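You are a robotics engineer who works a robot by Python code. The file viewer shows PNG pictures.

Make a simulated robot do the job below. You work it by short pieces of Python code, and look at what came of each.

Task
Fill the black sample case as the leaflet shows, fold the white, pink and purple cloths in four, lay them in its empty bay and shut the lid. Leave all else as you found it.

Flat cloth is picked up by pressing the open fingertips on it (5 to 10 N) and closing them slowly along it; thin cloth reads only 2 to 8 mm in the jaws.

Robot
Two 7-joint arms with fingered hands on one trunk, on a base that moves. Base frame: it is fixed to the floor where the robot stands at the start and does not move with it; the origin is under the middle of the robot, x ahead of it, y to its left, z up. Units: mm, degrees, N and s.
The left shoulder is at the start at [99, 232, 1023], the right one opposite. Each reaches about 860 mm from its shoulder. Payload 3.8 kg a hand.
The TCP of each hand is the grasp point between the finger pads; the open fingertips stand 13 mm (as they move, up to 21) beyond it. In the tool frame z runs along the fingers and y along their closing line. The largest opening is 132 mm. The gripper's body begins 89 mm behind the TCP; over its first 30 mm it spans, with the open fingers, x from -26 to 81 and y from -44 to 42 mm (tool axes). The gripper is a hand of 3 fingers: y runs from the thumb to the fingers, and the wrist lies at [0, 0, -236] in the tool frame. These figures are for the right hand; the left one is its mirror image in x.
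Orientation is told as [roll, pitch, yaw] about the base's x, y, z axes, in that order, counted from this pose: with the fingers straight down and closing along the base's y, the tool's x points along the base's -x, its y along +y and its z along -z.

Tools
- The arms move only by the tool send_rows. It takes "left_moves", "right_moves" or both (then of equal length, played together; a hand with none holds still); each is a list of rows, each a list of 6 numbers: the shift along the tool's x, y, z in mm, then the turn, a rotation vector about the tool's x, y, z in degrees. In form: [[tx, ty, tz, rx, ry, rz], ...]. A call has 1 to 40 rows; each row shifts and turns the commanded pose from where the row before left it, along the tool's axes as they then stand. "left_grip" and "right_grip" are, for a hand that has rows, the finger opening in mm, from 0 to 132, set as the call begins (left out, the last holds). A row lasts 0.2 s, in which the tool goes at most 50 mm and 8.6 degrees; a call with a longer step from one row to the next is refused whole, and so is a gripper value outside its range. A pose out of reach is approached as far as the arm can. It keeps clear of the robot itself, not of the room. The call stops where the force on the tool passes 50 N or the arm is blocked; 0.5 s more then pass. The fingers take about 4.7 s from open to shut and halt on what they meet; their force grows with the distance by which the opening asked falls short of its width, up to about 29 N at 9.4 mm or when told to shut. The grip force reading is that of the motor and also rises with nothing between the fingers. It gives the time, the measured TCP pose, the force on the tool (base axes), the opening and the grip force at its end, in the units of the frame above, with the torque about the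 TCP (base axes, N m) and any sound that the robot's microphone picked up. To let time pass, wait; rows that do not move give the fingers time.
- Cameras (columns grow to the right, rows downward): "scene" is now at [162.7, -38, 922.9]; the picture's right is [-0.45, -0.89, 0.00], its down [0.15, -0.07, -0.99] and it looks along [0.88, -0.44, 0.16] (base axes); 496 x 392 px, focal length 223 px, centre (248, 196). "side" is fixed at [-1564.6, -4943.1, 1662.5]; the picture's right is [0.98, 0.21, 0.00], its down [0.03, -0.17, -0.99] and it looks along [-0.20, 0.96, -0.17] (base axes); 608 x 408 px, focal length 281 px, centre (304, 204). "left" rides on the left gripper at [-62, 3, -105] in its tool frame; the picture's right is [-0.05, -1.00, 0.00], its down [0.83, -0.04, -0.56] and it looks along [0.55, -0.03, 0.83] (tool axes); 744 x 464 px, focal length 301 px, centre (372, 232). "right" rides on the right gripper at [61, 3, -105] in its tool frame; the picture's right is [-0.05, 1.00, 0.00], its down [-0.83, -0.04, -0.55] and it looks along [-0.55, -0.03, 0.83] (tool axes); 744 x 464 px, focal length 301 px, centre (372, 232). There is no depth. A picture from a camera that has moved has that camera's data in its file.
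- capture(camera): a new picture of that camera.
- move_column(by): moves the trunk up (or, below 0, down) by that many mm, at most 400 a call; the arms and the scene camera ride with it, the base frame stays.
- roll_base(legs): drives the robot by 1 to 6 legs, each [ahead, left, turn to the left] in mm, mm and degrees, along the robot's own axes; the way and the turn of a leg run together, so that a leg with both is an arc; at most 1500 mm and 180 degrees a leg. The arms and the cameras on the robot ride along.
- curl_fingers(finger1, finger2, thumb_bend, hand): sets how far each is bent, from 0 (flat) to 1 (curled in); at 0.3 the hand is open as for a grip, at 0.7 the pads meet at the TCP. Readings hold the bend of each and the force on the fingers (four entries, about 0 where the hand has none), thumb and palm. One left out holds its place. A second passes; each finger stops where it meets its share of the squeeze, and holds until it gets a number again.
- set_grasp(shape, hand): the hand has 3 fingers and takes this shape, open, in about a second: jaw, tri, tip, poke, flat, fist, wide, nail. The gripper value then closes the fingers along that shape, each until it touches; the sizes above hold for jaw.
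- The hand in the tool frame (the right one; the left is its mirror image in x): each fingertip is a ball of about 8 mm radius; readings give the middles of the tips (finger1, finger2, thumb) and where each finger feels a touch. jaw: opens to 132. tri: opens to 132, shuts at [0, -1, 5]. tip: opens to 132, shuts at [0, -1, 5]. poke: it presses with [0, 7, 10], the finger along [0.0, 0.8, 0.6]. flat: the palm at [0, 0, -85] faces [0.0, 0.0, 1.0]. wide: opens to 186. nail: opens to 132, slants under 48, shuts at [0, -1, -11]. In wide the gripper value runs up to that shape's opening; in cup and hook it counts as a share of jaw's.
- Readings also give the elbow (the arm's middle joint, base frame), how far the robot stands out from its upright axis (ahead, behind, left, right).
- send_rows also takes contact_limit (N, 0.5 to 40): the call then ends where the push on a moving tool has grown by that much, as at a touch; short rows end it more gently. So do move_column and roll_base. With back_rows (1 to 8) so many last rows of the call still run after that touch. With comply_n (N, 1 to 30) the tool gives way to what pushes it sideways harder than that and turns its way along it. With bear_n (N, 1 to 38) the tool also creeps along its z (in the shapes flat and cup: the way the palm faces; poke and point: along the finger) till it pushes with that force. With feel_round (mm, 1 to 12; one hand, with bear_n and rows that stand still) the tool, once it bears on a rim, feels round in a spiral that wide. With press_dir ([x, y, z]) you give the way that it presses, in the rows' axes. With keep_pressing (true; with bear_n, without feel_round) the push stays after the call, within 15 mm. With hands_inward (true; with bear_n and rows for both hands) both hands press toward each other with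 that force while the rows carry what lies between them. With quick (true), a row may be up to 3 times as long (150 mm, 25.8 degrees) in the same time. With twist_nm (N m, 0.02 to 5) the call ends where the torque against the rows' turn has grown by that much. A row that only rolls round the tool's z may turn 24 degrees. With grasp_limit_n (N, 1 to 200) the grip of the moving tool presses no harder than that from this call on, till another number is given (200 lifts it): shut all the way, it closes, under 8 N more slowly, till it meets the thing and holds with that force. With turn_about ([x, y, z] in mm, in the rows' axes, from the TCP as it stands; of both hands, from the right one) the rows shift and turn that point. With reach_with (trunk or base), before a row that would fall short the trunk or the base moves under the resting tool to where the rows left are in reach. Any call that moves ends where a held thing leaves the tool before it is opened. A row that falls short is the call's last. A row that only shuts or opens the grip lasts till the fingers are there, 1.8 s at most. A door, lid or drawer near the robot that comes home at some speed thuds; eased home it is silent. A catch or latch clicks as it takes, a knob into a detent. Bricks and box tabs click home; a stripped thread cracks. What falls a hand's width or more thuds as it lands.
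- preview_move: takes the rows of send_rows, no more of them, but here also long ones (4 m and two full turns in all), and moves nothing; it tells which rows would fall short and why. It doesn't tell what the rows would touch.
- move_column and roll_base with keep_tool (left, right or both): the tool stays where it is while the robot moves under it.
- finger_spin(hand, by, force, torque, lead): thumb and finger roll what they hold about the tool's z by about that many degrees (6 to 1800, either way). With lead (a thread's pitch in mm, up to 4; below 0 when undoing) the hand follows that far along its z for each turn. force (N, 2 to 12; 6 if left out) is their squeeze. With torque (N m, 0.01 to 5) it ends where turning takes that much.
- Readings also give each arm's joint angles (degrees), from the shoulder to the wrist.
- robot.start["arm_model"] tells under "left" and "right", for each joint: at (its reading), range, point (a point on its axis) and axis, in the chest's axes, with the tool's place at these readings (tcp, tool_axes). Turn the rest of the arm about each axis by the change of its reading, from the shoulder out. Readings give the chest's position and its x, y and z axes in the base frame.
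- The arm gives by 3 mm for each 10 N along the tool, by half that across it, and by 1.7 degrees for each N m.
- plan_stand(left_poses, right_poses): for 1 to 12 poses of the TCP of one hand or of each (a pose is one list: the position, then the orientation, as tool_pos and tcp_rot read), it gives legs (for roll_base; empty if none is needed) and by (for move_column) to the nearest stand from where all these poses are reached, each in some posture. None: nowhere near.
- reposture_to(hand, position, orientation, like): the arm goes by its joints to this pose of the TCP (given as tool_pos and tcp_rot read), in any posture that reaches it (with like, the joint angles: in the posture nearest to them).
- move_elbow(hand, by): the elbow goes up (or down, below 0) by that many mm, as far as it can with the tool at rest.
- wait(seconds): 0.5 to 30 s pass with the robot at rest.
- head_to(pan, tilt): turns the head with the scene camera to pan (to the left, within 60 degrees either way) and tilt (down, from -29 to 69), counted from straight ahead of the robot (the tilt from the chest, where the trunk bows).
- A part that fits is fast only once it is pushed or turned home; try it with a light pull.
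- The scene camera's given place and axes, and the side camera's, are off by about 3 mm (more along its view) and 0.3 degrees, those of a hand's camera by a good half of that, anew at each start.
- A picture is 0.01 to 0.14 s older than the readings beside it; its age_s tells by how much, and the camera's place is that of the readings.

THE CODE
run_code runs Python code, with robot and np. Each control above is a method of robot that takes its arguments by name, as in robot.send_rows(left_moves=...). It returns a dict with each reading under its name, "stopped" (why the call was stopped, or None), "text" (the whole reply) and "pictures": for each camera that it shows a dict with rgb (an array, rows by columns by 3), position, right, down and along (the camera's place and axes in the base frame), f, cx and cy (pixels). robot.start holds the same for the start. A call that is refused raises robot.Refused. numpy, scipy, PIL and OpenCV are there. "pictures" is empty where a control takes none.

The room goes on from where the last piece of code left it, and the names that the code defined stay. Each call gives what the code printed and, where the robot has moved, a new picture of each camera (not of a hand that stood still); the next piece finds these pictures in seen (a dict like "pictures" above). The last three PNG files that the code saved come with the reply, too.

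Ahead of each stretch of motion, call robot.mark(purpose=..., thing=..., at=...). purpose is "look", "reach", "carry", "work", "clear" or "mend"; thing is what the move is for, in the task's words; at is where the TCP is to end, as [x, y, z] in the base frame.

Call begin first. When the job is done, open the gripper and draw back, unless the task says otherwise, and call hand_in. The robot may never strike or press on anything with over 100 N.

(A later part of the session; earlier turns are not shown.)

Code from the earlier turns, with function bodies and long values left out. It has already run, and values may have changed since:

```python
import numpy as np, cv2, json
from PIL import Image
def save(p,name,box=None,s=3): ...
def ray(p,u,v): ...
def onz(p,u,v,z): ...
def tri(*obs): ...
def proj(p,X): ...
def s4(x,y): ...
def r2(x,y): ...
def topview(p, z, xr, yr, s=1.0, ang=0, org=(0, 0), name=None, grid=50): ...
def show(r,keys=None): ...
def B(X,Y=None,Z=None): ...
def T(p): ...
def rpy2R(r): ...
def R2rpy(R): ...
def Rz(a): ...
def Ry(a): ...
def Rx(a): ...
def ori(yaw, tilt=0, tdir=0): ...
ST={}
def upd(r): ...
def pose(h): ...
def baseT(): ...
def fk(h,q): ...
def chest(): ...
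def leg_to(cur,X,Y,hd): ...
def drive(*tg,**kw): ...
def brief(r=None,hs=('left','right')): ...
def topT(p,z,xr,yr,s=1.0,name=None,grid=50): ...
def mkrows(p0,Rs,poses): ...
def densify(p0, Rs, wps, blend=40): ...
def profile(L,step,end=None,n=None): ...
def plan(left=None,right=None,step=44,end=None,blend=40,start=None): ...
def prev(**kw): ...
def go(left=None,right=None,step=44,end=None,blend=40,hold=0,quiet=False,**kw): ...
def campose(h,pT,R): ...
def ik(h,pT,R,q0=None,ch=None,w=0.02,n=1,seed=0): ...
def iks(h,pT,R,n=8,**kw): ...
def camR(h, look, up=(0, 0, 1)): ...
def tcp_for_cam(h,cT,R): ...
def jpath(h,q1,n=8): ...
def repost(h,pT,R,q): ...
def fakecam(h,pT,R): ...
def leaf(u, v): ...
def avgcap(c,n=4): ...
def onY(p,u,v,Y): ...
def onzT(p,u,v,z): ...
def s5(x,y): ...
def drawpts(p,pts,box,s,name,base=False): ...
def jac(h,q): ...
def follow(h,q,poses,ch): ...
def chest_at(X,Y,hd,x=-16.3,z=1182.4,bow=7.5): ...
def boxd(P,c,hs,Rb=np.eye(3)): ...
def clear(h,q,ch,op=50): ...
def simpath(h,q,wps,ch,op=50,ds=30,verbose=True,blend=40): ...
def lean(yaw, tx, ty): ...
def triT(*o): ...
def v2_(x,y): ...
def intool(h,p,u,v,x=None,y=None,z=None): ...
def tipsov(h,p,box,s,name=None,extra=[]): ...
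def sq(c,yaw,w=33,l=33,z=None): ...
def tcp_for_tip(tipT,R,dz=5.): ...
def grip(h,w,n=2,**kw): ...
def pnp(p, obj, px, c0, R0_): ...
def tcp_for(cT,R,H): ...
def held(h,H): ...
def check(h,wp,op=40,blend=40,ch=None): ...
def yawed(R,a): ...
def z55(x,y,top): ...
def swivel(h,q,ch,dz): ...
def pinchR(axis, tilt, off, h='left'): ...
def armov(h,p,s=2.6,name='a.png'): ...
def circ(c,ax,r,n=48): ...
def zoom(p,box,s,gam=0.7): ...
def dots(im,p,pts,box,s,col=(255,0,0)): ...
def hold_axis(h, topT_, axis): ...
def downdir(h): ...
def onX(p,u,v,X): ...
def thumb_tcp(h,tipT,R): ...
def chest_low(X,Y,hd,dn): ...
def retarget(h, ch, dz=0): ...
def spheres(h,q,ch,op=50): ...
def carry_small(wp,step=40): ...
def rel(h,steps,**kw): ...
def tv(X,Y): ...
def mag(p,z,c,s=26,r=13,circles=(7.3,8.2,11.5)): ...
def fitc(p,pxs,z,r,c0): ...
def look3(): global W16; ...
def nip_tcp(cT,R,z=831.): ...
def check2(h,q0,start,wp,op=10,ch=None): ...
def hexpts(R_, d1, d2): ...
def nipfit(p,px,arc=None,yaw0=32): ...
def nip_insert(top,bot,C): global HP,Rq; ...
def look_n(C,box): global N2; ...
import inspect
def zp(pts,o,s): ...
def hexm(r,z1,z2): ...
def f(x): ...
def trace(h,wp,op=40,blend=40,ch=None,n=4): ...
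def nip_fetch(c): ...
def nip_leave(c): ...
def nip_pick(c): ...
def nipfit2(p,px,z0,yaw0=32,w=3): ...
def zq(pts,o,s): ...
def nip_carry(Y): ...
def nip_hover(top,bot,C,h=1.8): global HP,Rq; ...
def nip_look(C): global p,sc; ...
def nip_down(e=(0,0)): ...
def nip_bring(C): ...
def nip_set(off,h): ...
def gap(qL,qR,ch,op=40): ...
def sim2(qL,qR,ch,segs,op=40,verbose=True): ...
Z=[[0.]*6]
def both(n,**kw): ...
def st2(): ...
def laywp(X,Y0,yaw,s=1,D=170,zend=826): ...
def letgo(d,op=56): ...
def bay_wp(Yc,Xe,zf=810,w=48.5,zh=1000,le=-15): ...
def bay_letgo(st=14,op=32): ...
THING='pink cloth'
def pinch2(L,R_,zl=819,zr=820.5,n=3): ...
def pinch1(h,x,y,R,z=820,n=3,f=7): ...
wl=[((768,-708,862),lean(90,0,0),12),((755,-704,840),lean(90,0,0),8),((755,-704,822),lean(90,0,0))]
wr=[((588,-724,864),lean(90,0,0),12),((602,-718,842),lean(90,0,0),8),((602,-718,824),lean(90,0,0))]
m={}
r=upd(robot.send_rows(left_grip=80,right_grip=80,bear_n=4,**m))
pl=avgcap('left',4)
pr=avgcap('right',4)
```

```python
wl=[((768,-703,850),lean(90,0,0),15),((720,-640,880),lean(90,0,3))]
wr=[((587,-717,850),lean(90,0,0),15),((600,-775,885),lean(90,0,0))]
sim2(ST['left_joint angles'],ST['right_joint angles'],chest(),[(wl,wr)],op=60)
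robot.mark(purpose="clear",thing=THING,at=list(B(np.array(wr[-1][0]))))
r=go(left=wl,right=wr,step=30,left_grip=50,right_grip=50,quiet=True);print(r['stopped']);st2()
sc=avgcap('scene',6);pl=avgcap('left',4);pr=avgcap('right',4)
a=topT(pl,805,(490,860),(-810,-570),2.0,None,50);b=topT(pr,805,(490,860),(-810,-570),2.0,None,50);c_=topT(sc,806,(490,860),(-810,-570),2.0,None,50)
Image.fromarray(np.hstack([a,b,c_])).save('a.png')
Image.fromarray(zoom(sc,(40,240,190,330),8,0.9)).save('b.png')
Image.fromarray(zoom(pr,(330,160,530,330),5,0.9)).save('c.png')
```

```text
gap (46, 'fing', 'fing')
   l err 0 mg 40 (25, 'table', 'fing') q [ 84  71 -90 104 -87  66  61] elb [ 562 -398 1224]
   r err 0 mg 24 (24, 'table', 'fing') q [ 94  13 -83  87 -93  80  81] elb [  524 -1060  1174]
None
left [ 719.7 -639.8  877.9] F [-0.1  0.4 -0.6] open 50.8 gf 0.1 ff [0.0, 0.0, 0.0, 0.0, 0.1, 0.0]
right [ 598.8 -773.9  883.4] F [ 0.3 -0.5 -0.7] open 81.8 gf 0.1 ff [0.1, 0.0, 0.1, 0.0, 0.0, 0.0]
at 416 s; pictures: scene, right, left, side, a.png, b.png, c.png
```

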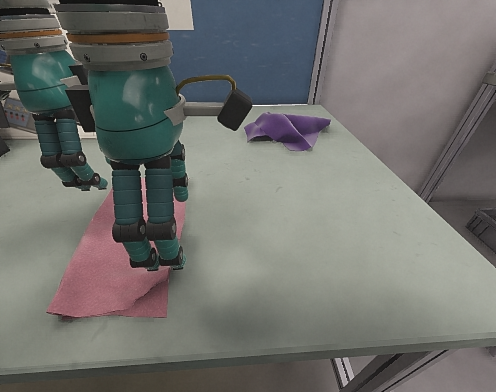

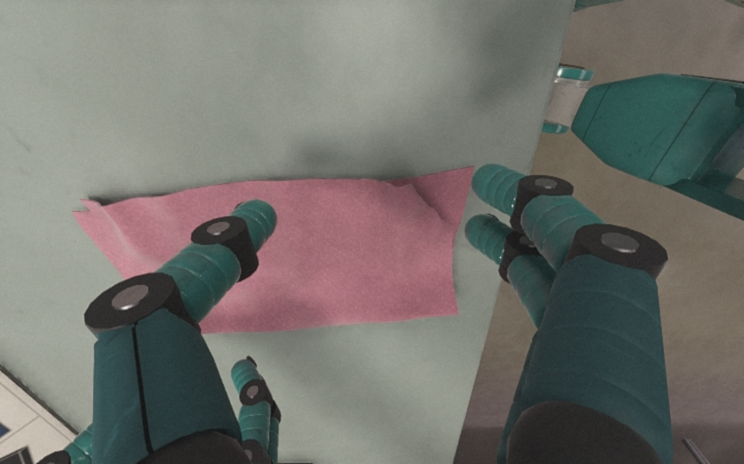

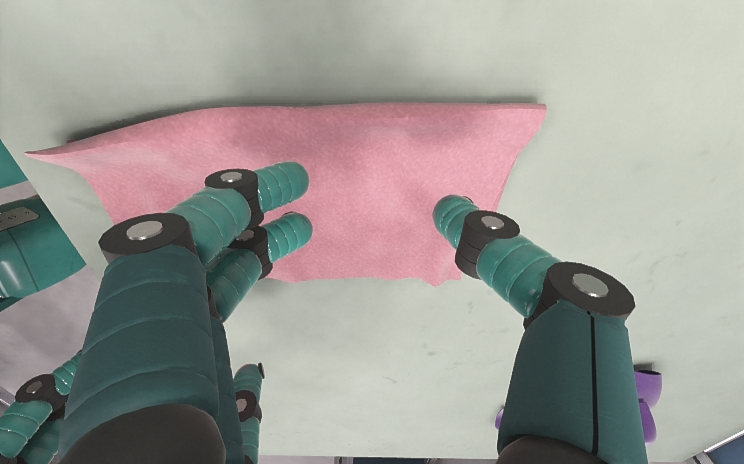

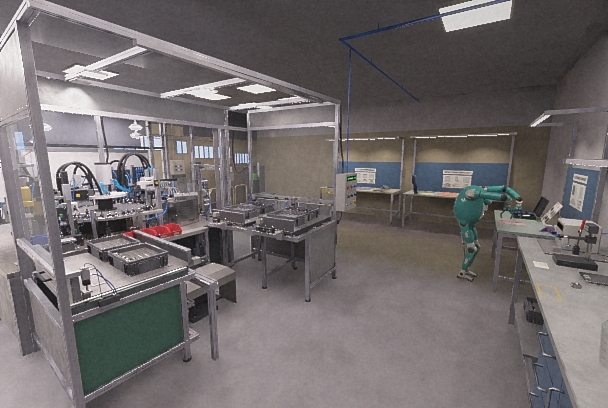

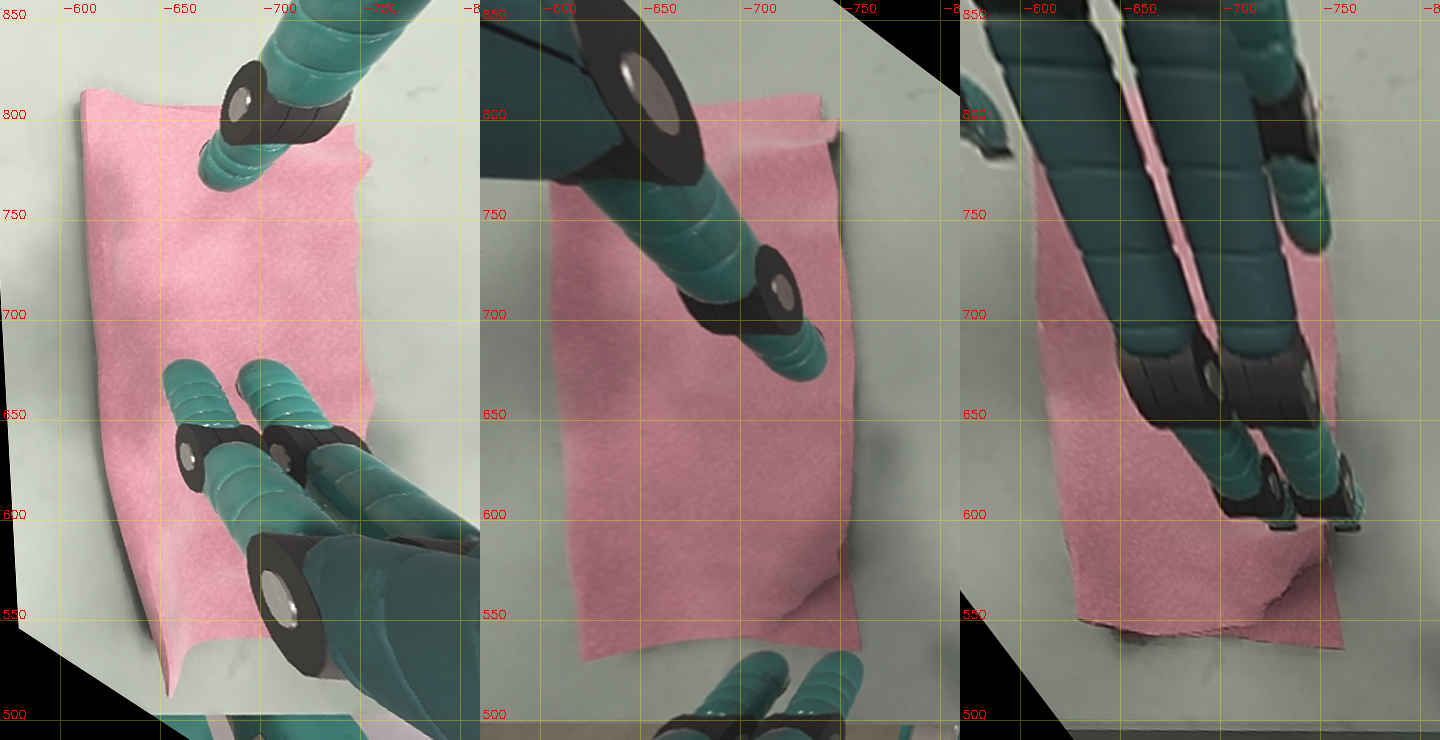

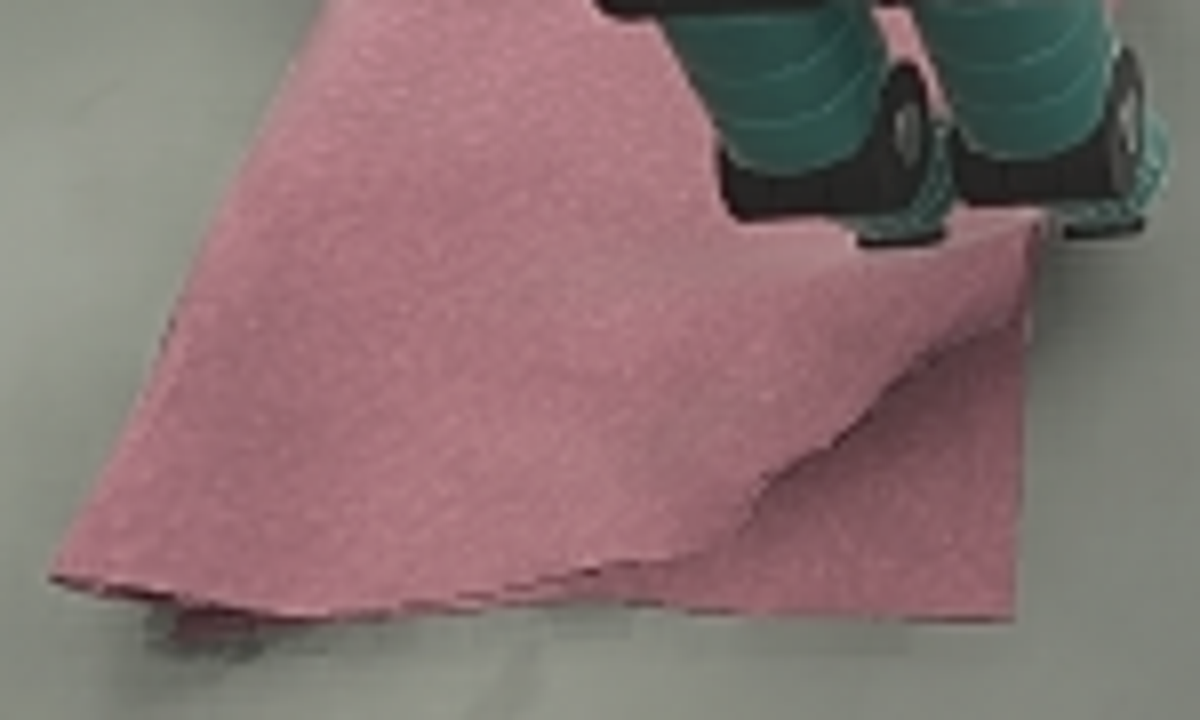

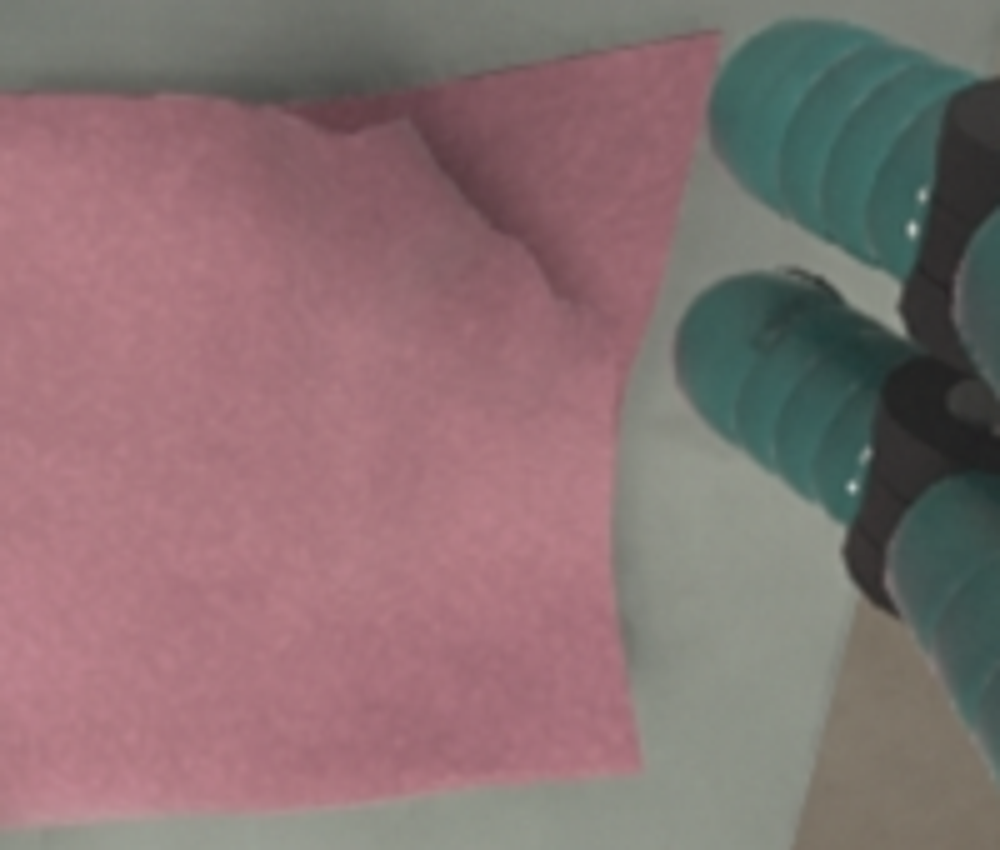

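```python
def tip_tcp(tipT,R,v): return np.array(tipT,float)-T(R@np.array(v,float))
Re=ori(20,20,110)   # fingers lean toward the cloth
print(T(Re[:,2]),T(Re[:,1]))
TH=(0,-31,4.3)
t0=(604,-771,803.5+8+3)
wr=[(tip_tcp((604,-790,862),ori(45,12,110),TH),ori(45,12,110),20),(tip_tcp((604,-775,835),Re,TH),Re,10),(tip_tcp(t0,Re,TH),Re)]
wl=[((738,-675,858),lean(90,0,0),15),((740,-685,820),lean(90,0,0))]
sim2(ST['left_joint angles'],ST['right_joint angles'],chest(),[(wl,wr)],op=46)
```

```text
[-0.1  0.3 -0.9] [-0.3  0.9  0.3]
gap (75, 'fing', 'fing')
   l err 0 mg 40 (7, 'table', 'fing') q [ 82  58 -92  93 -91  65  64] elb [ 597 -455 1182]
   r err 0 mg 32 (6, 'table', 'fing') q [ 80  15 -79  84 -93  67 139] elb [  508 -1093  1099]
at 416 s; pictures: none, as the robot has not moved
```

```python
robot.mark(purpose="mend",thing=THING,at=list(B(wr[-1][0])))
r=go(left=wl,right=wr,step=26,right_grip=46,quiet=True);print(r['stopped'])
r=upd(robot.send_rows(left_moves=Z*3,bear_n=4,keep_pressing=True));st2()
tp,tR=pose('right');print('thumb',T(tp+tR@np.array(ST['right_fingertips'][2])))
sc=avgcap('scene',6);pr=avgcap('right',4)
Image.fromarray(zoom(sc,(90,230,240,330),7,0.9)).save('b.png')
Image.fromarray(zoom(pr,(200,110,480,290),4,0.9)).save('c.png')
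```

```text
None
left [ 740.8 -685.3  815.3] F [-0.3  0.4  1.4] open 50.8 gf 0.1 ff [0.0, 0.0, 0.1, 0.1, 0.0, 0.0]
right [ 595.3 -745.4  829.4] F [ 0.1 -0.3 -1.1] open 46.5 gf 0.1 ff [0.0, 0.0, 0.0, 0.1, 0.1, 0.1]
thumb [ 604.4 -772.9  815.5]
at 421 s; pictures: scene, right, left, side, b.png, c.png
```

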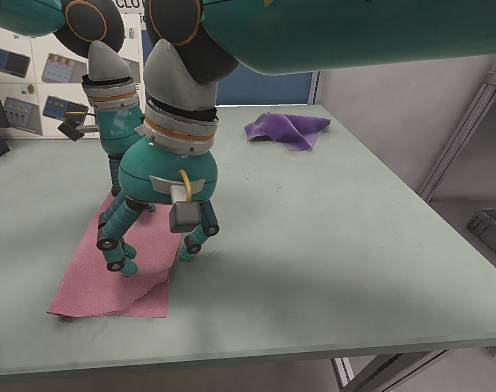

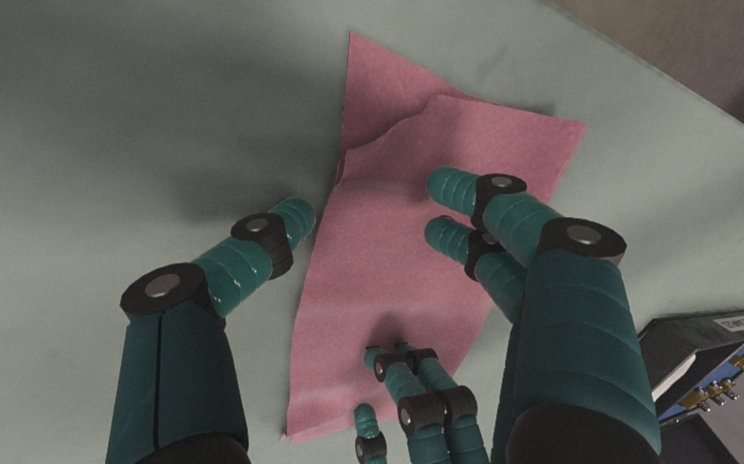

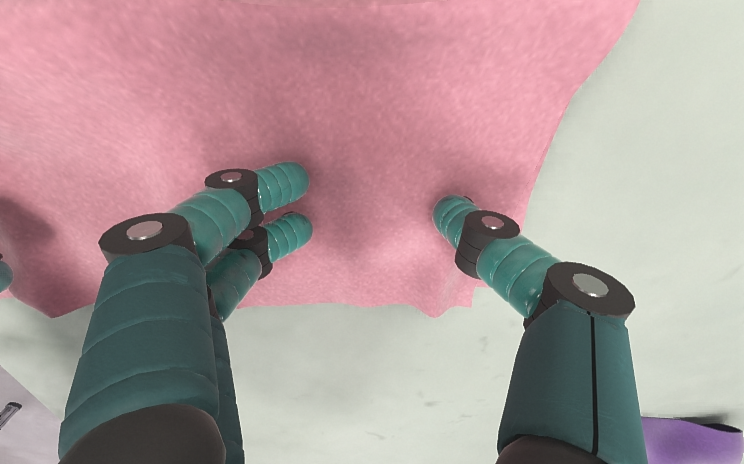

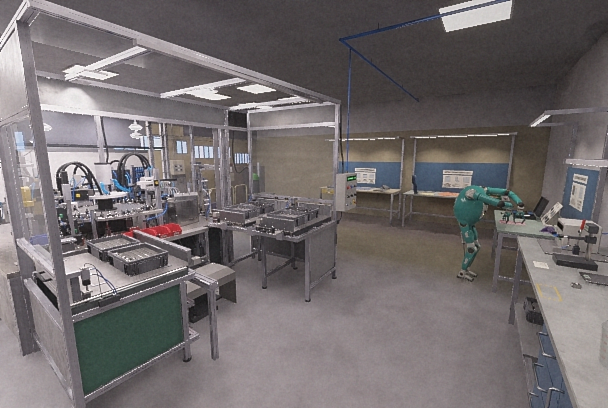

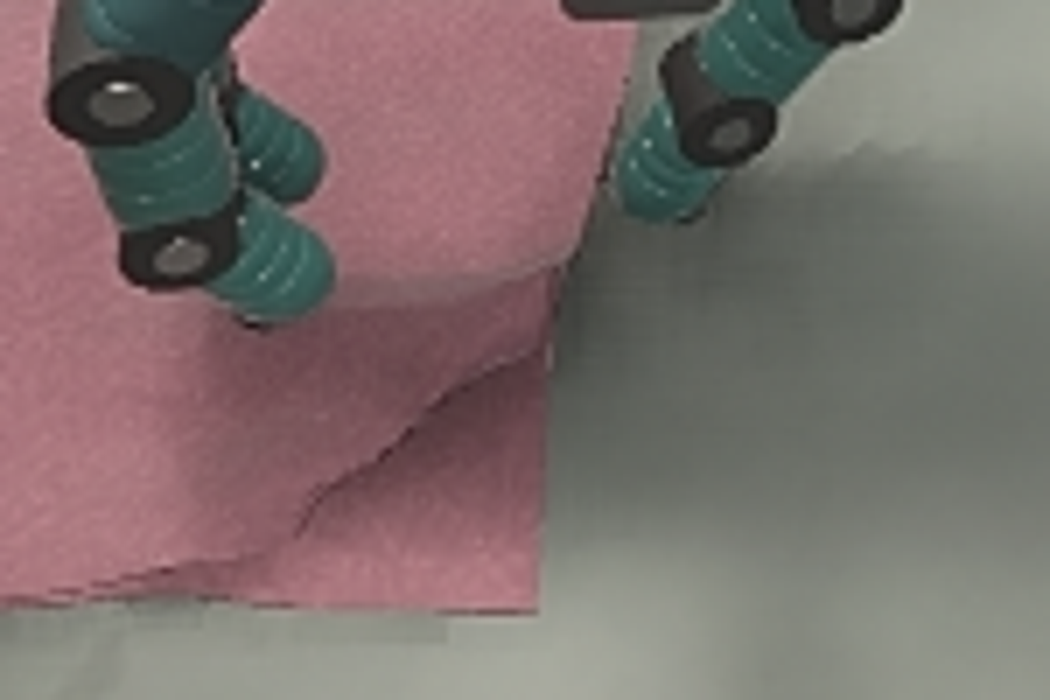

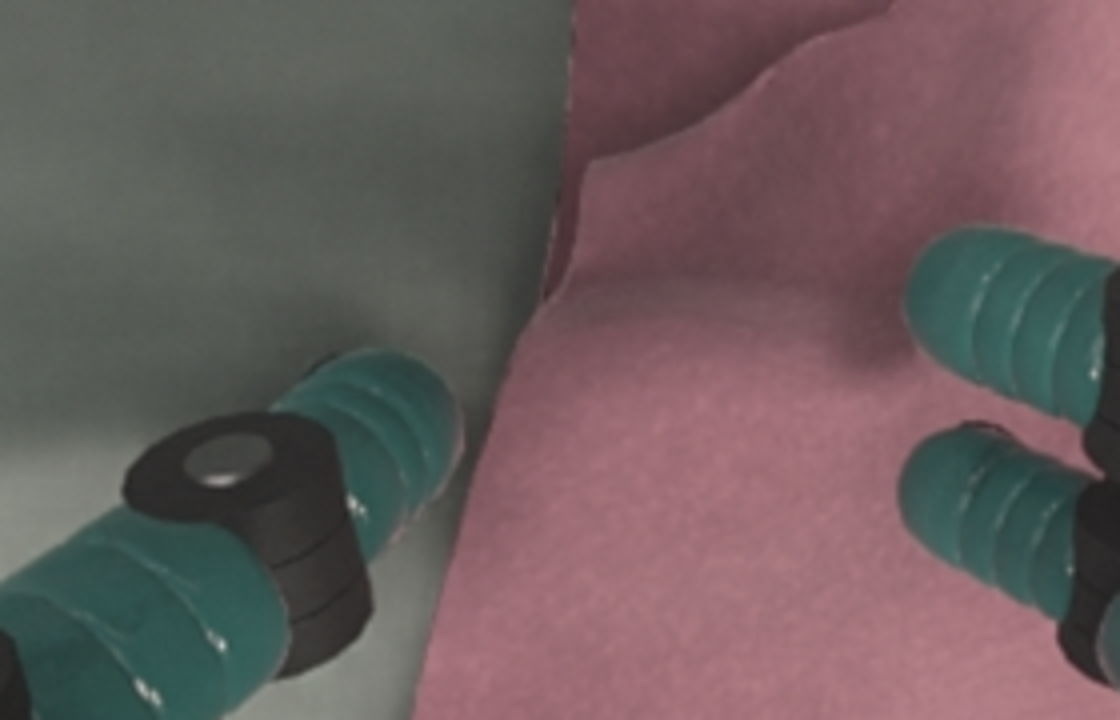

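```python
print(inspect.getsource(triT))
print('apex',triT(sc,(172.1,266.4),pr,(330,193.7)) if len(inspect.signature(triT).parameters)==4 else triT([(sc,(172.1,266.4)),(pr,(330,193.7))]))
def tri(*a):
    A=np.zeros((3,3));b=np.zeros(3);L=[]
    for p,(u,v) in a:
        d=p['along']+p['right']*(u-p['cx'])/p['f']+p['down']*(v-p['cy'])/p['f'];d=d/np.linalg.norm(d);M=np.eye(3)-np.outer(d,d);A+=M;b+=M@p['position'];L.append((M,p['position']))
    X=np.linalg.solve(A,b);return T(X),round(max(np.linalg.norm(M@(X-o)) for M,o in L),1)
print('apex',tri((sc,(172.1,266.4)),(pr,(330,193.7))))
print('P1',tri((sc,(168,279)),(pr,(347.5,150.5))))
print('corner',tri((sc,(167,317.6)),(pr,(351,31))))
print('thumb',tri((sc,(184.5,255)),(pr,(298,214))))
```

```text
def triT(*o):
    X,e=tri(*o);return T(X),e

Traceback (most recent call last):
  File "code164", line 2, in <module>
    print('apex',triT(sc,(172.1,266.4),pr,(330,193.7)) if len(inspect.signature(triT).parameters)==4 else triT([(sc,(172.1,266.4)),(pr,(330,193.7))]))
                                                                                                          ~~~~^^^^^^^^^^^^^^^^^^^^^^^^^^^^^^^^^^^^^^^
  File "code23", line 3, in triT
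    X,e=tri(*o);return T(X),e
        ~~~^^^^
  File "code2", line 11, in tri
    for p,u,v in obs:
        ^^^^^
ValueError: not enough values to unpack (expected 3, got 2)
at 421 s; pictures: none, as the robot has not moved
```

```python
print('apex',triT((sc,172.1,266.4),(pr,330,193.7)))
print('P1',triT((sc,168,279),(pr,347.5,150.5)))
print('corner',triT((sc,167,317.6),(pr,351,31)))
print('thumb',triT((sc,184.5,255),(pr,298,214)))
print('P2',triT((sc,130,308),(pr,438,95)))
```

```text
apex (array([ 597.7, -756.9,  809. ]), [0.6, 0.6])
P1 (array([ 575.9, -756.8,  815.4]), [0.2, 0.2])
corner (array([ 536.3, -761.9,  804.2]), [0.1, 0.1])
thumb (array([ 599.6, -774.6,  828.4]), [0.5, 0.5])
P2 (array([ 547.3, -720.6,  808.6]), [0.3, 0.3])
at 421 s; pictures: none, as the robot has not moved
```

```python
def thumb():
    tp,tR=pose('right');return T(tp+tR@np.array(ST['right_fingertips'][2]))
def tgo(pts,R=None,**kw):
    R=Re if R is None else R
    r=go(right=[(tip_tcp(q,R,ST['right_fingertips'][2]),R,6) for q in pts],quiet=True,**kw);print(r['stopped'],'thumb',thumb(),T(ST['right_ft_force']),T(ST['left_ft_force']))
def peek(b1=(70,210,250,335),b2=(200,40,520,300)):
    global sc,pr
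    sc=avgcap('scene',6);pr=avgcap('right',4)
    Image.fromarray(zoom(sc,b1,6,0.9)).save('b.png');Image.fromarray(zoom(pr,b2,3.2,0.9)).save('c.png')
tgo([(562,-778,816),(551,-755,813.5)],step=16)
tgo([(588,-742,813.5)],step=7)
peek()
```

```text
None thumb [ 550.9 -755.3  813.4] [ 0.2 -0.2 -0.8] [0.1 1.1 4.4]
None thumb [ 587.7 -741.   813.7] [-0.2 -0.4 -0.3] [0.5 0.9 4.1]
at 424 s; pictures: scene, right, side, b.png, c.png
```

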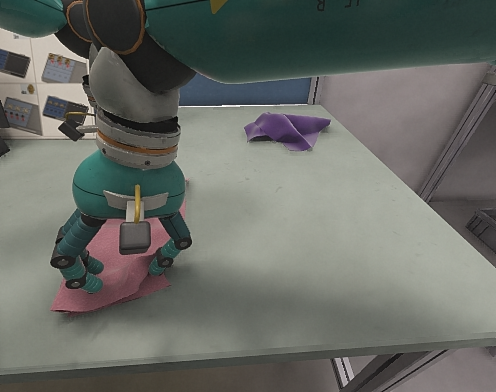

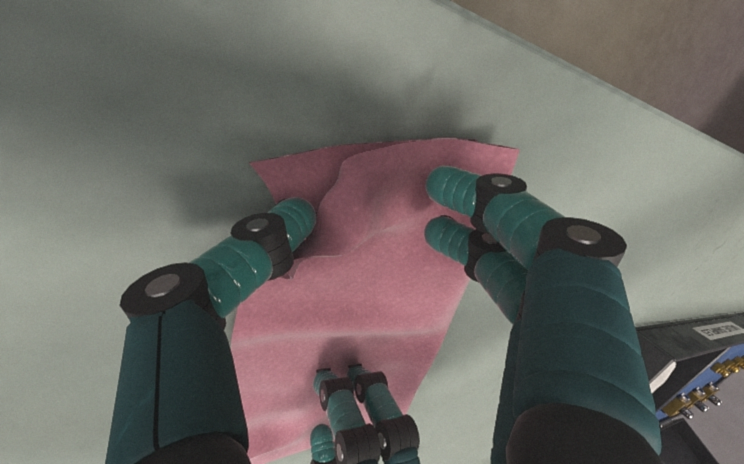

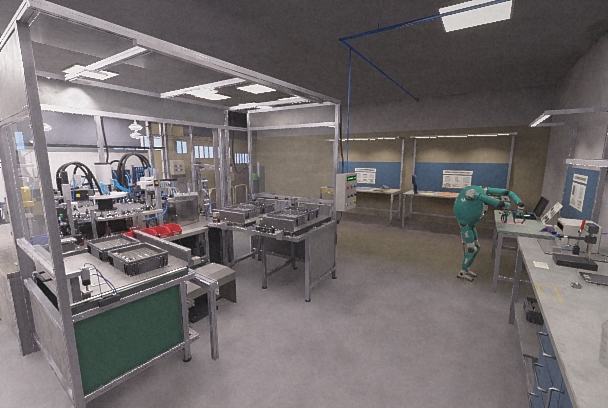

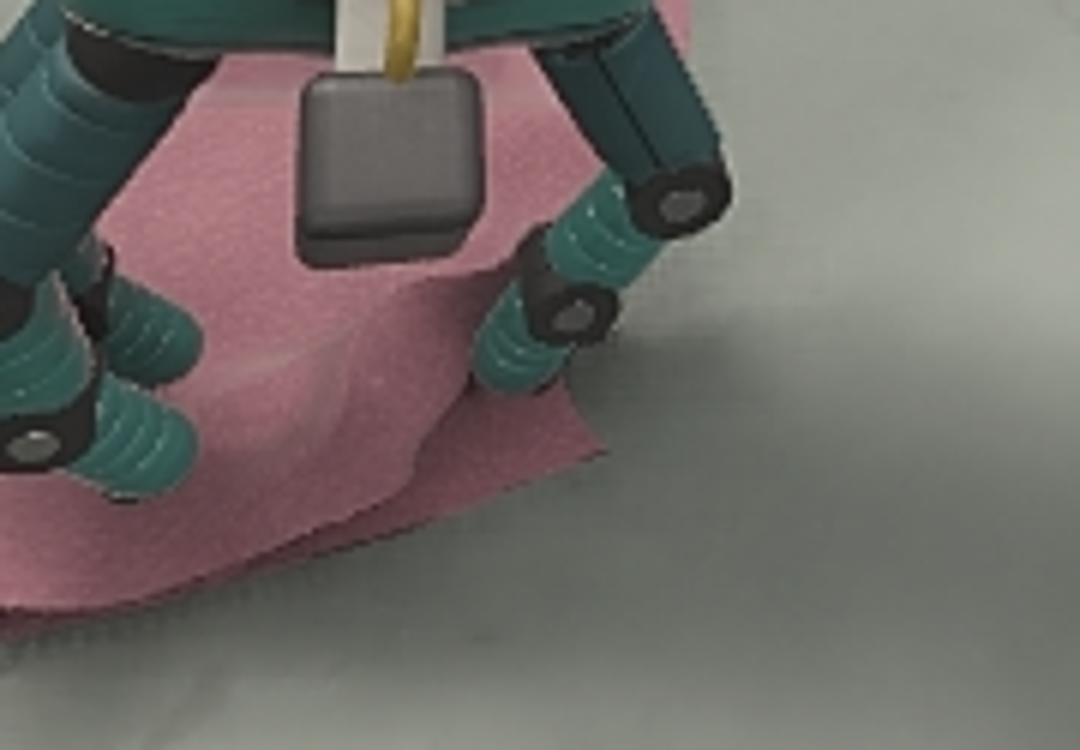

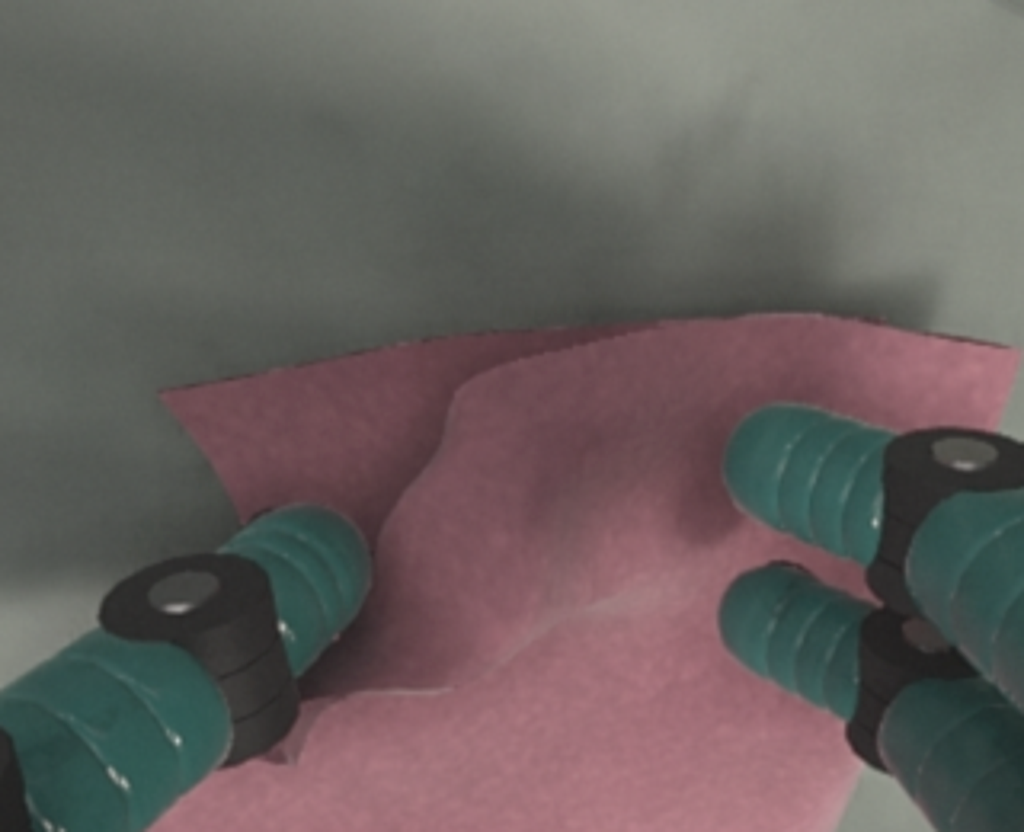

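```python
tgo([(584,-743,811.8),(549,-756,811.8)],step=7)
peek()
```

```text
None thumb [ 549.6 -755.6  813. ] [1.9 0.5 2.3] [0.1 0.9 4.2]
at 426 s; pictures: scene, right, side, b.png, c.png
```

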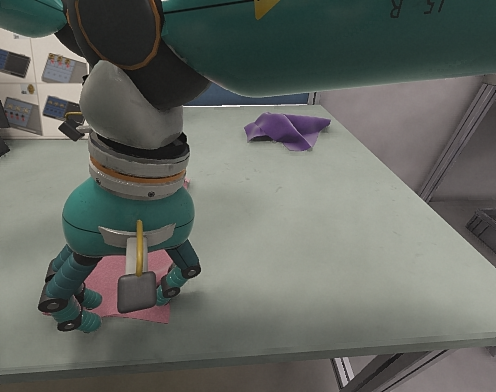

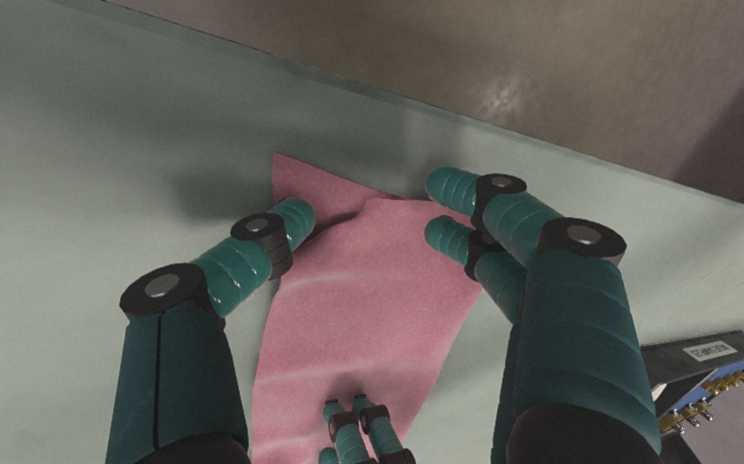

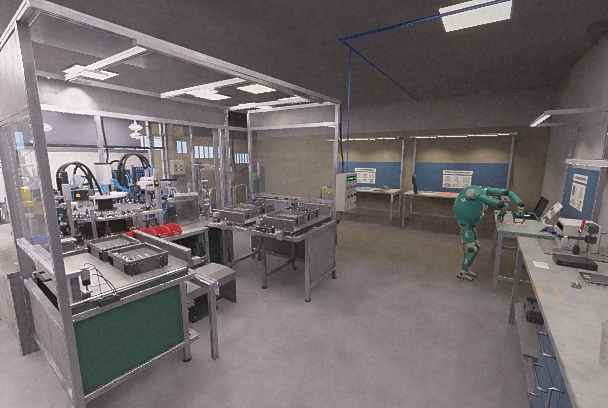

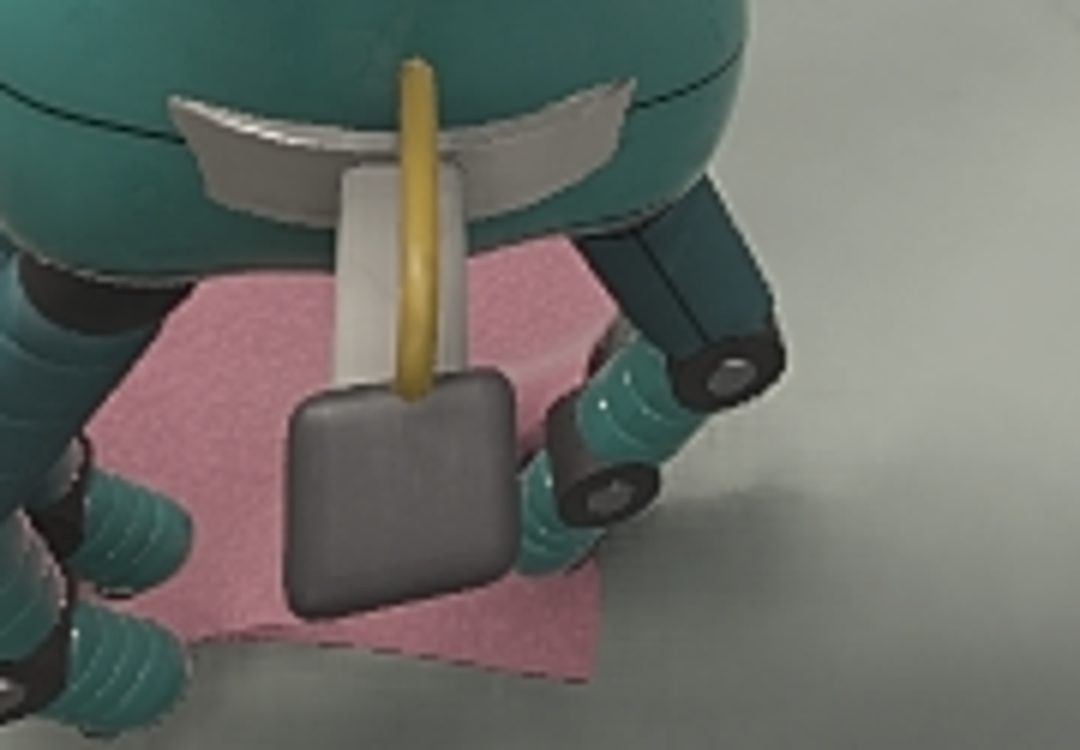

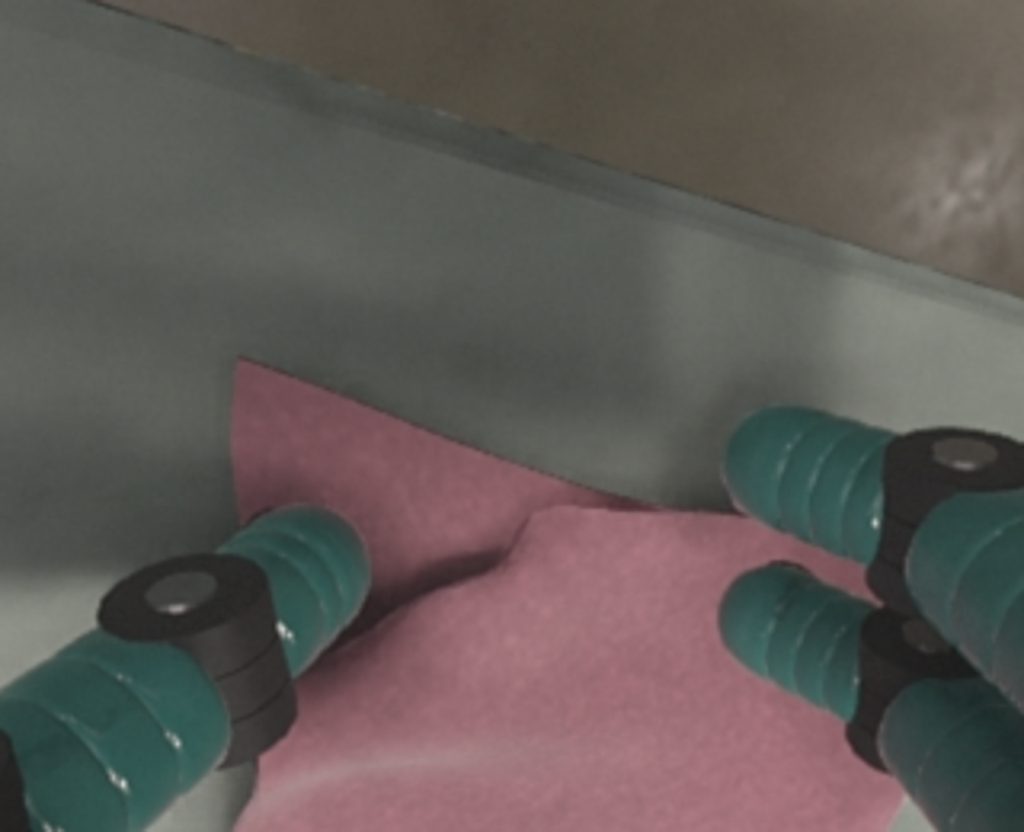

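```python
pl=avgcap('left',6)
Image.fromarray(zoom(pl,(0,120,300,400),3.4,1.2)).save('a.png')
b=topT(pr,806,(500,720),(-800,-620),4,'b.png',20)
```

```text
at 426 s; pictures: a.png, b.png
```

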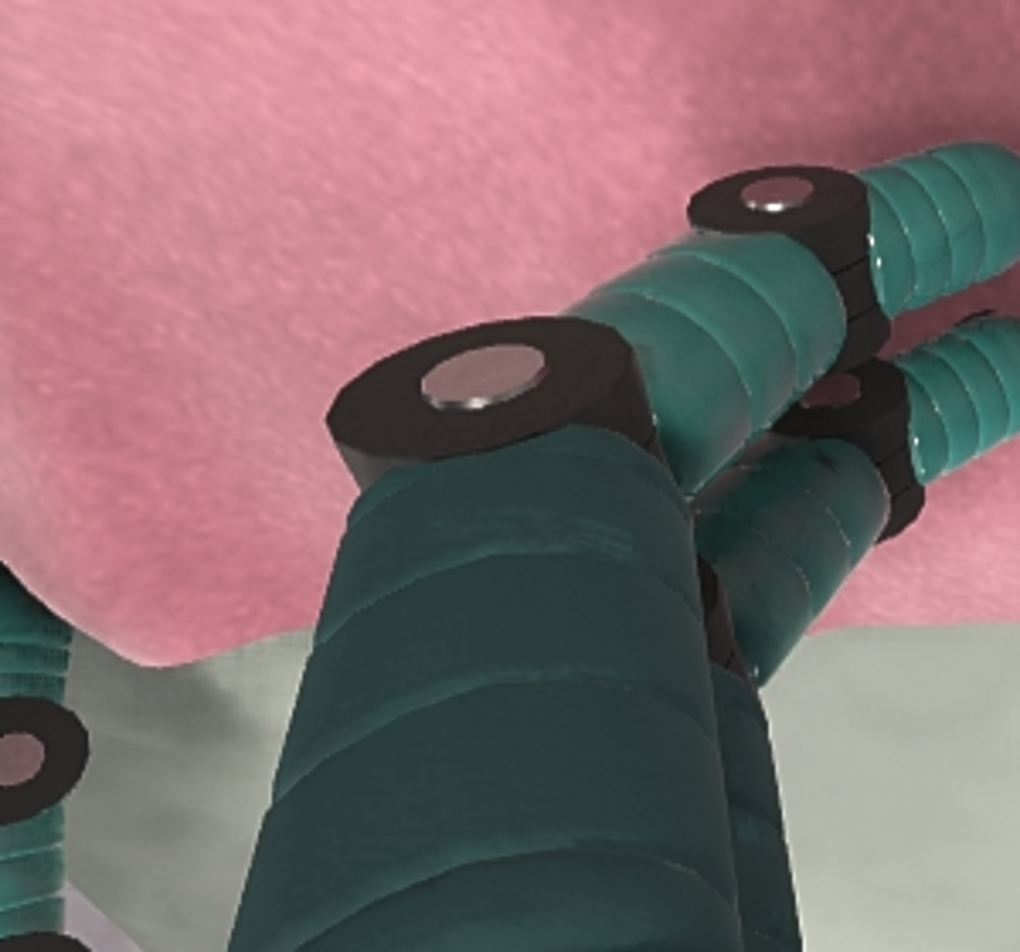

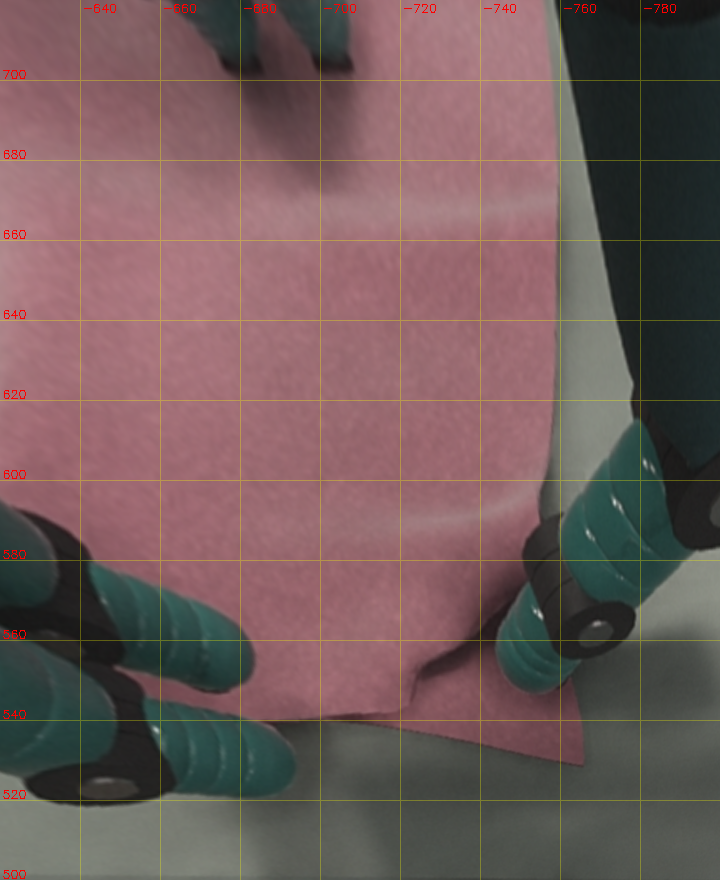

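```python
wl=[((741,-688,836),lean(90,0,0),8),((680,-728,838),lean(90,0,0),10),((674,-730,819),lean(90,0,0))]
sim2(ST['left_joint angles'],ST['right_joint angles'],chest(),[(wl,None)],op=56)
m=plan(wl,None,step=18);print(robot.preview_move(**m)['text'][:100])
```

```text
gap (50, 'fing', 'palm')
   l err 0 mg 39 (6, 'table', 'fing') q [ 82  55 -93 105 -98  66  81] elb [ 602 -468 1180]
   r err 0 mg 21 (2, 'table', 'fing') q [ 79  15 -81  94 -99  66 151] elb [  505 -1093  1092]
every row is in reach
left fingertips at the last pose, as now bent (base frame): [[337.0, -901.0, 8
at 426 s; pictures: scene, side
```

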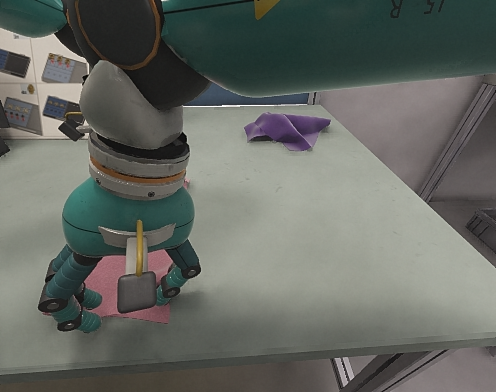

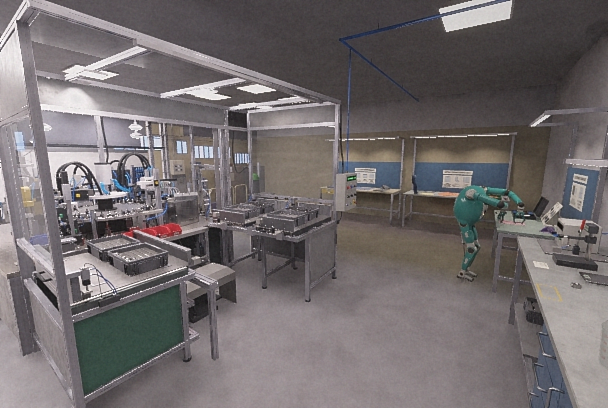

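```python
robot.mark(purpose="mend",thing=THING,at=list(B(np.array([696,-730,816.]))))
r=go(left=wl,step=18,left_grip=56,quiet=True);print(r['stopped'])
r=rel('right',[(0,0,-0.7)])
r=upd(robot.send_rows(left_moves=Z*3,bear_n=3));st2()
R=pose('left')[1];rows=[[float(x) for x in R.T@B(np.array([2.75,0,0]))]+[0.,0.,0.]]*8+Z
r=upd(robot.send_rows(left_moves=rows,left_grip=12,bear_n=3));print(r['stopped']);st2();print(ST['left_fingertips'])
peek(b2=(180,100,520,400))
pl=avgcap('left',4);Image.fromarray(pl['rgb']).save('a.png')
```

```text
None
left [ 674.4 -729.9  815.4] F [-0.2  0.9  2. ] open 56.1 gf 0.2 ff [0.1, 0.1, 0.0, 0.0, 0.0, 0.0]
right [ 540.4 -728.6  827.1] F [ 0.5  0.1 -0.8] open 46.5 gf 0.1 ff [0.0, 0.0, 0.1, 0.0, 0.0, 0.1]
None
left [ 696.4 -730.3  813.9] F [-1.2  0.4  4. ] open 9.6 gf 1.3 ff [0.0, 0.0, 0.0, 0.0, 0.0, 0.0]
right [ 540.  -728.6  827.1] F [ 0.4  0.1 -1. ] open 46.5 gf 0.1 ff [0.0, 0.0, 0.1, 0.1, 0.0, 0.0]
[[-12.2, 10.0, 4.3], [11.6, 11.7, 4.2], [-0.5, -10.0, 2.7]]
at 433 s; pictures: scene, left, side, b.png, c.png, a.png
```

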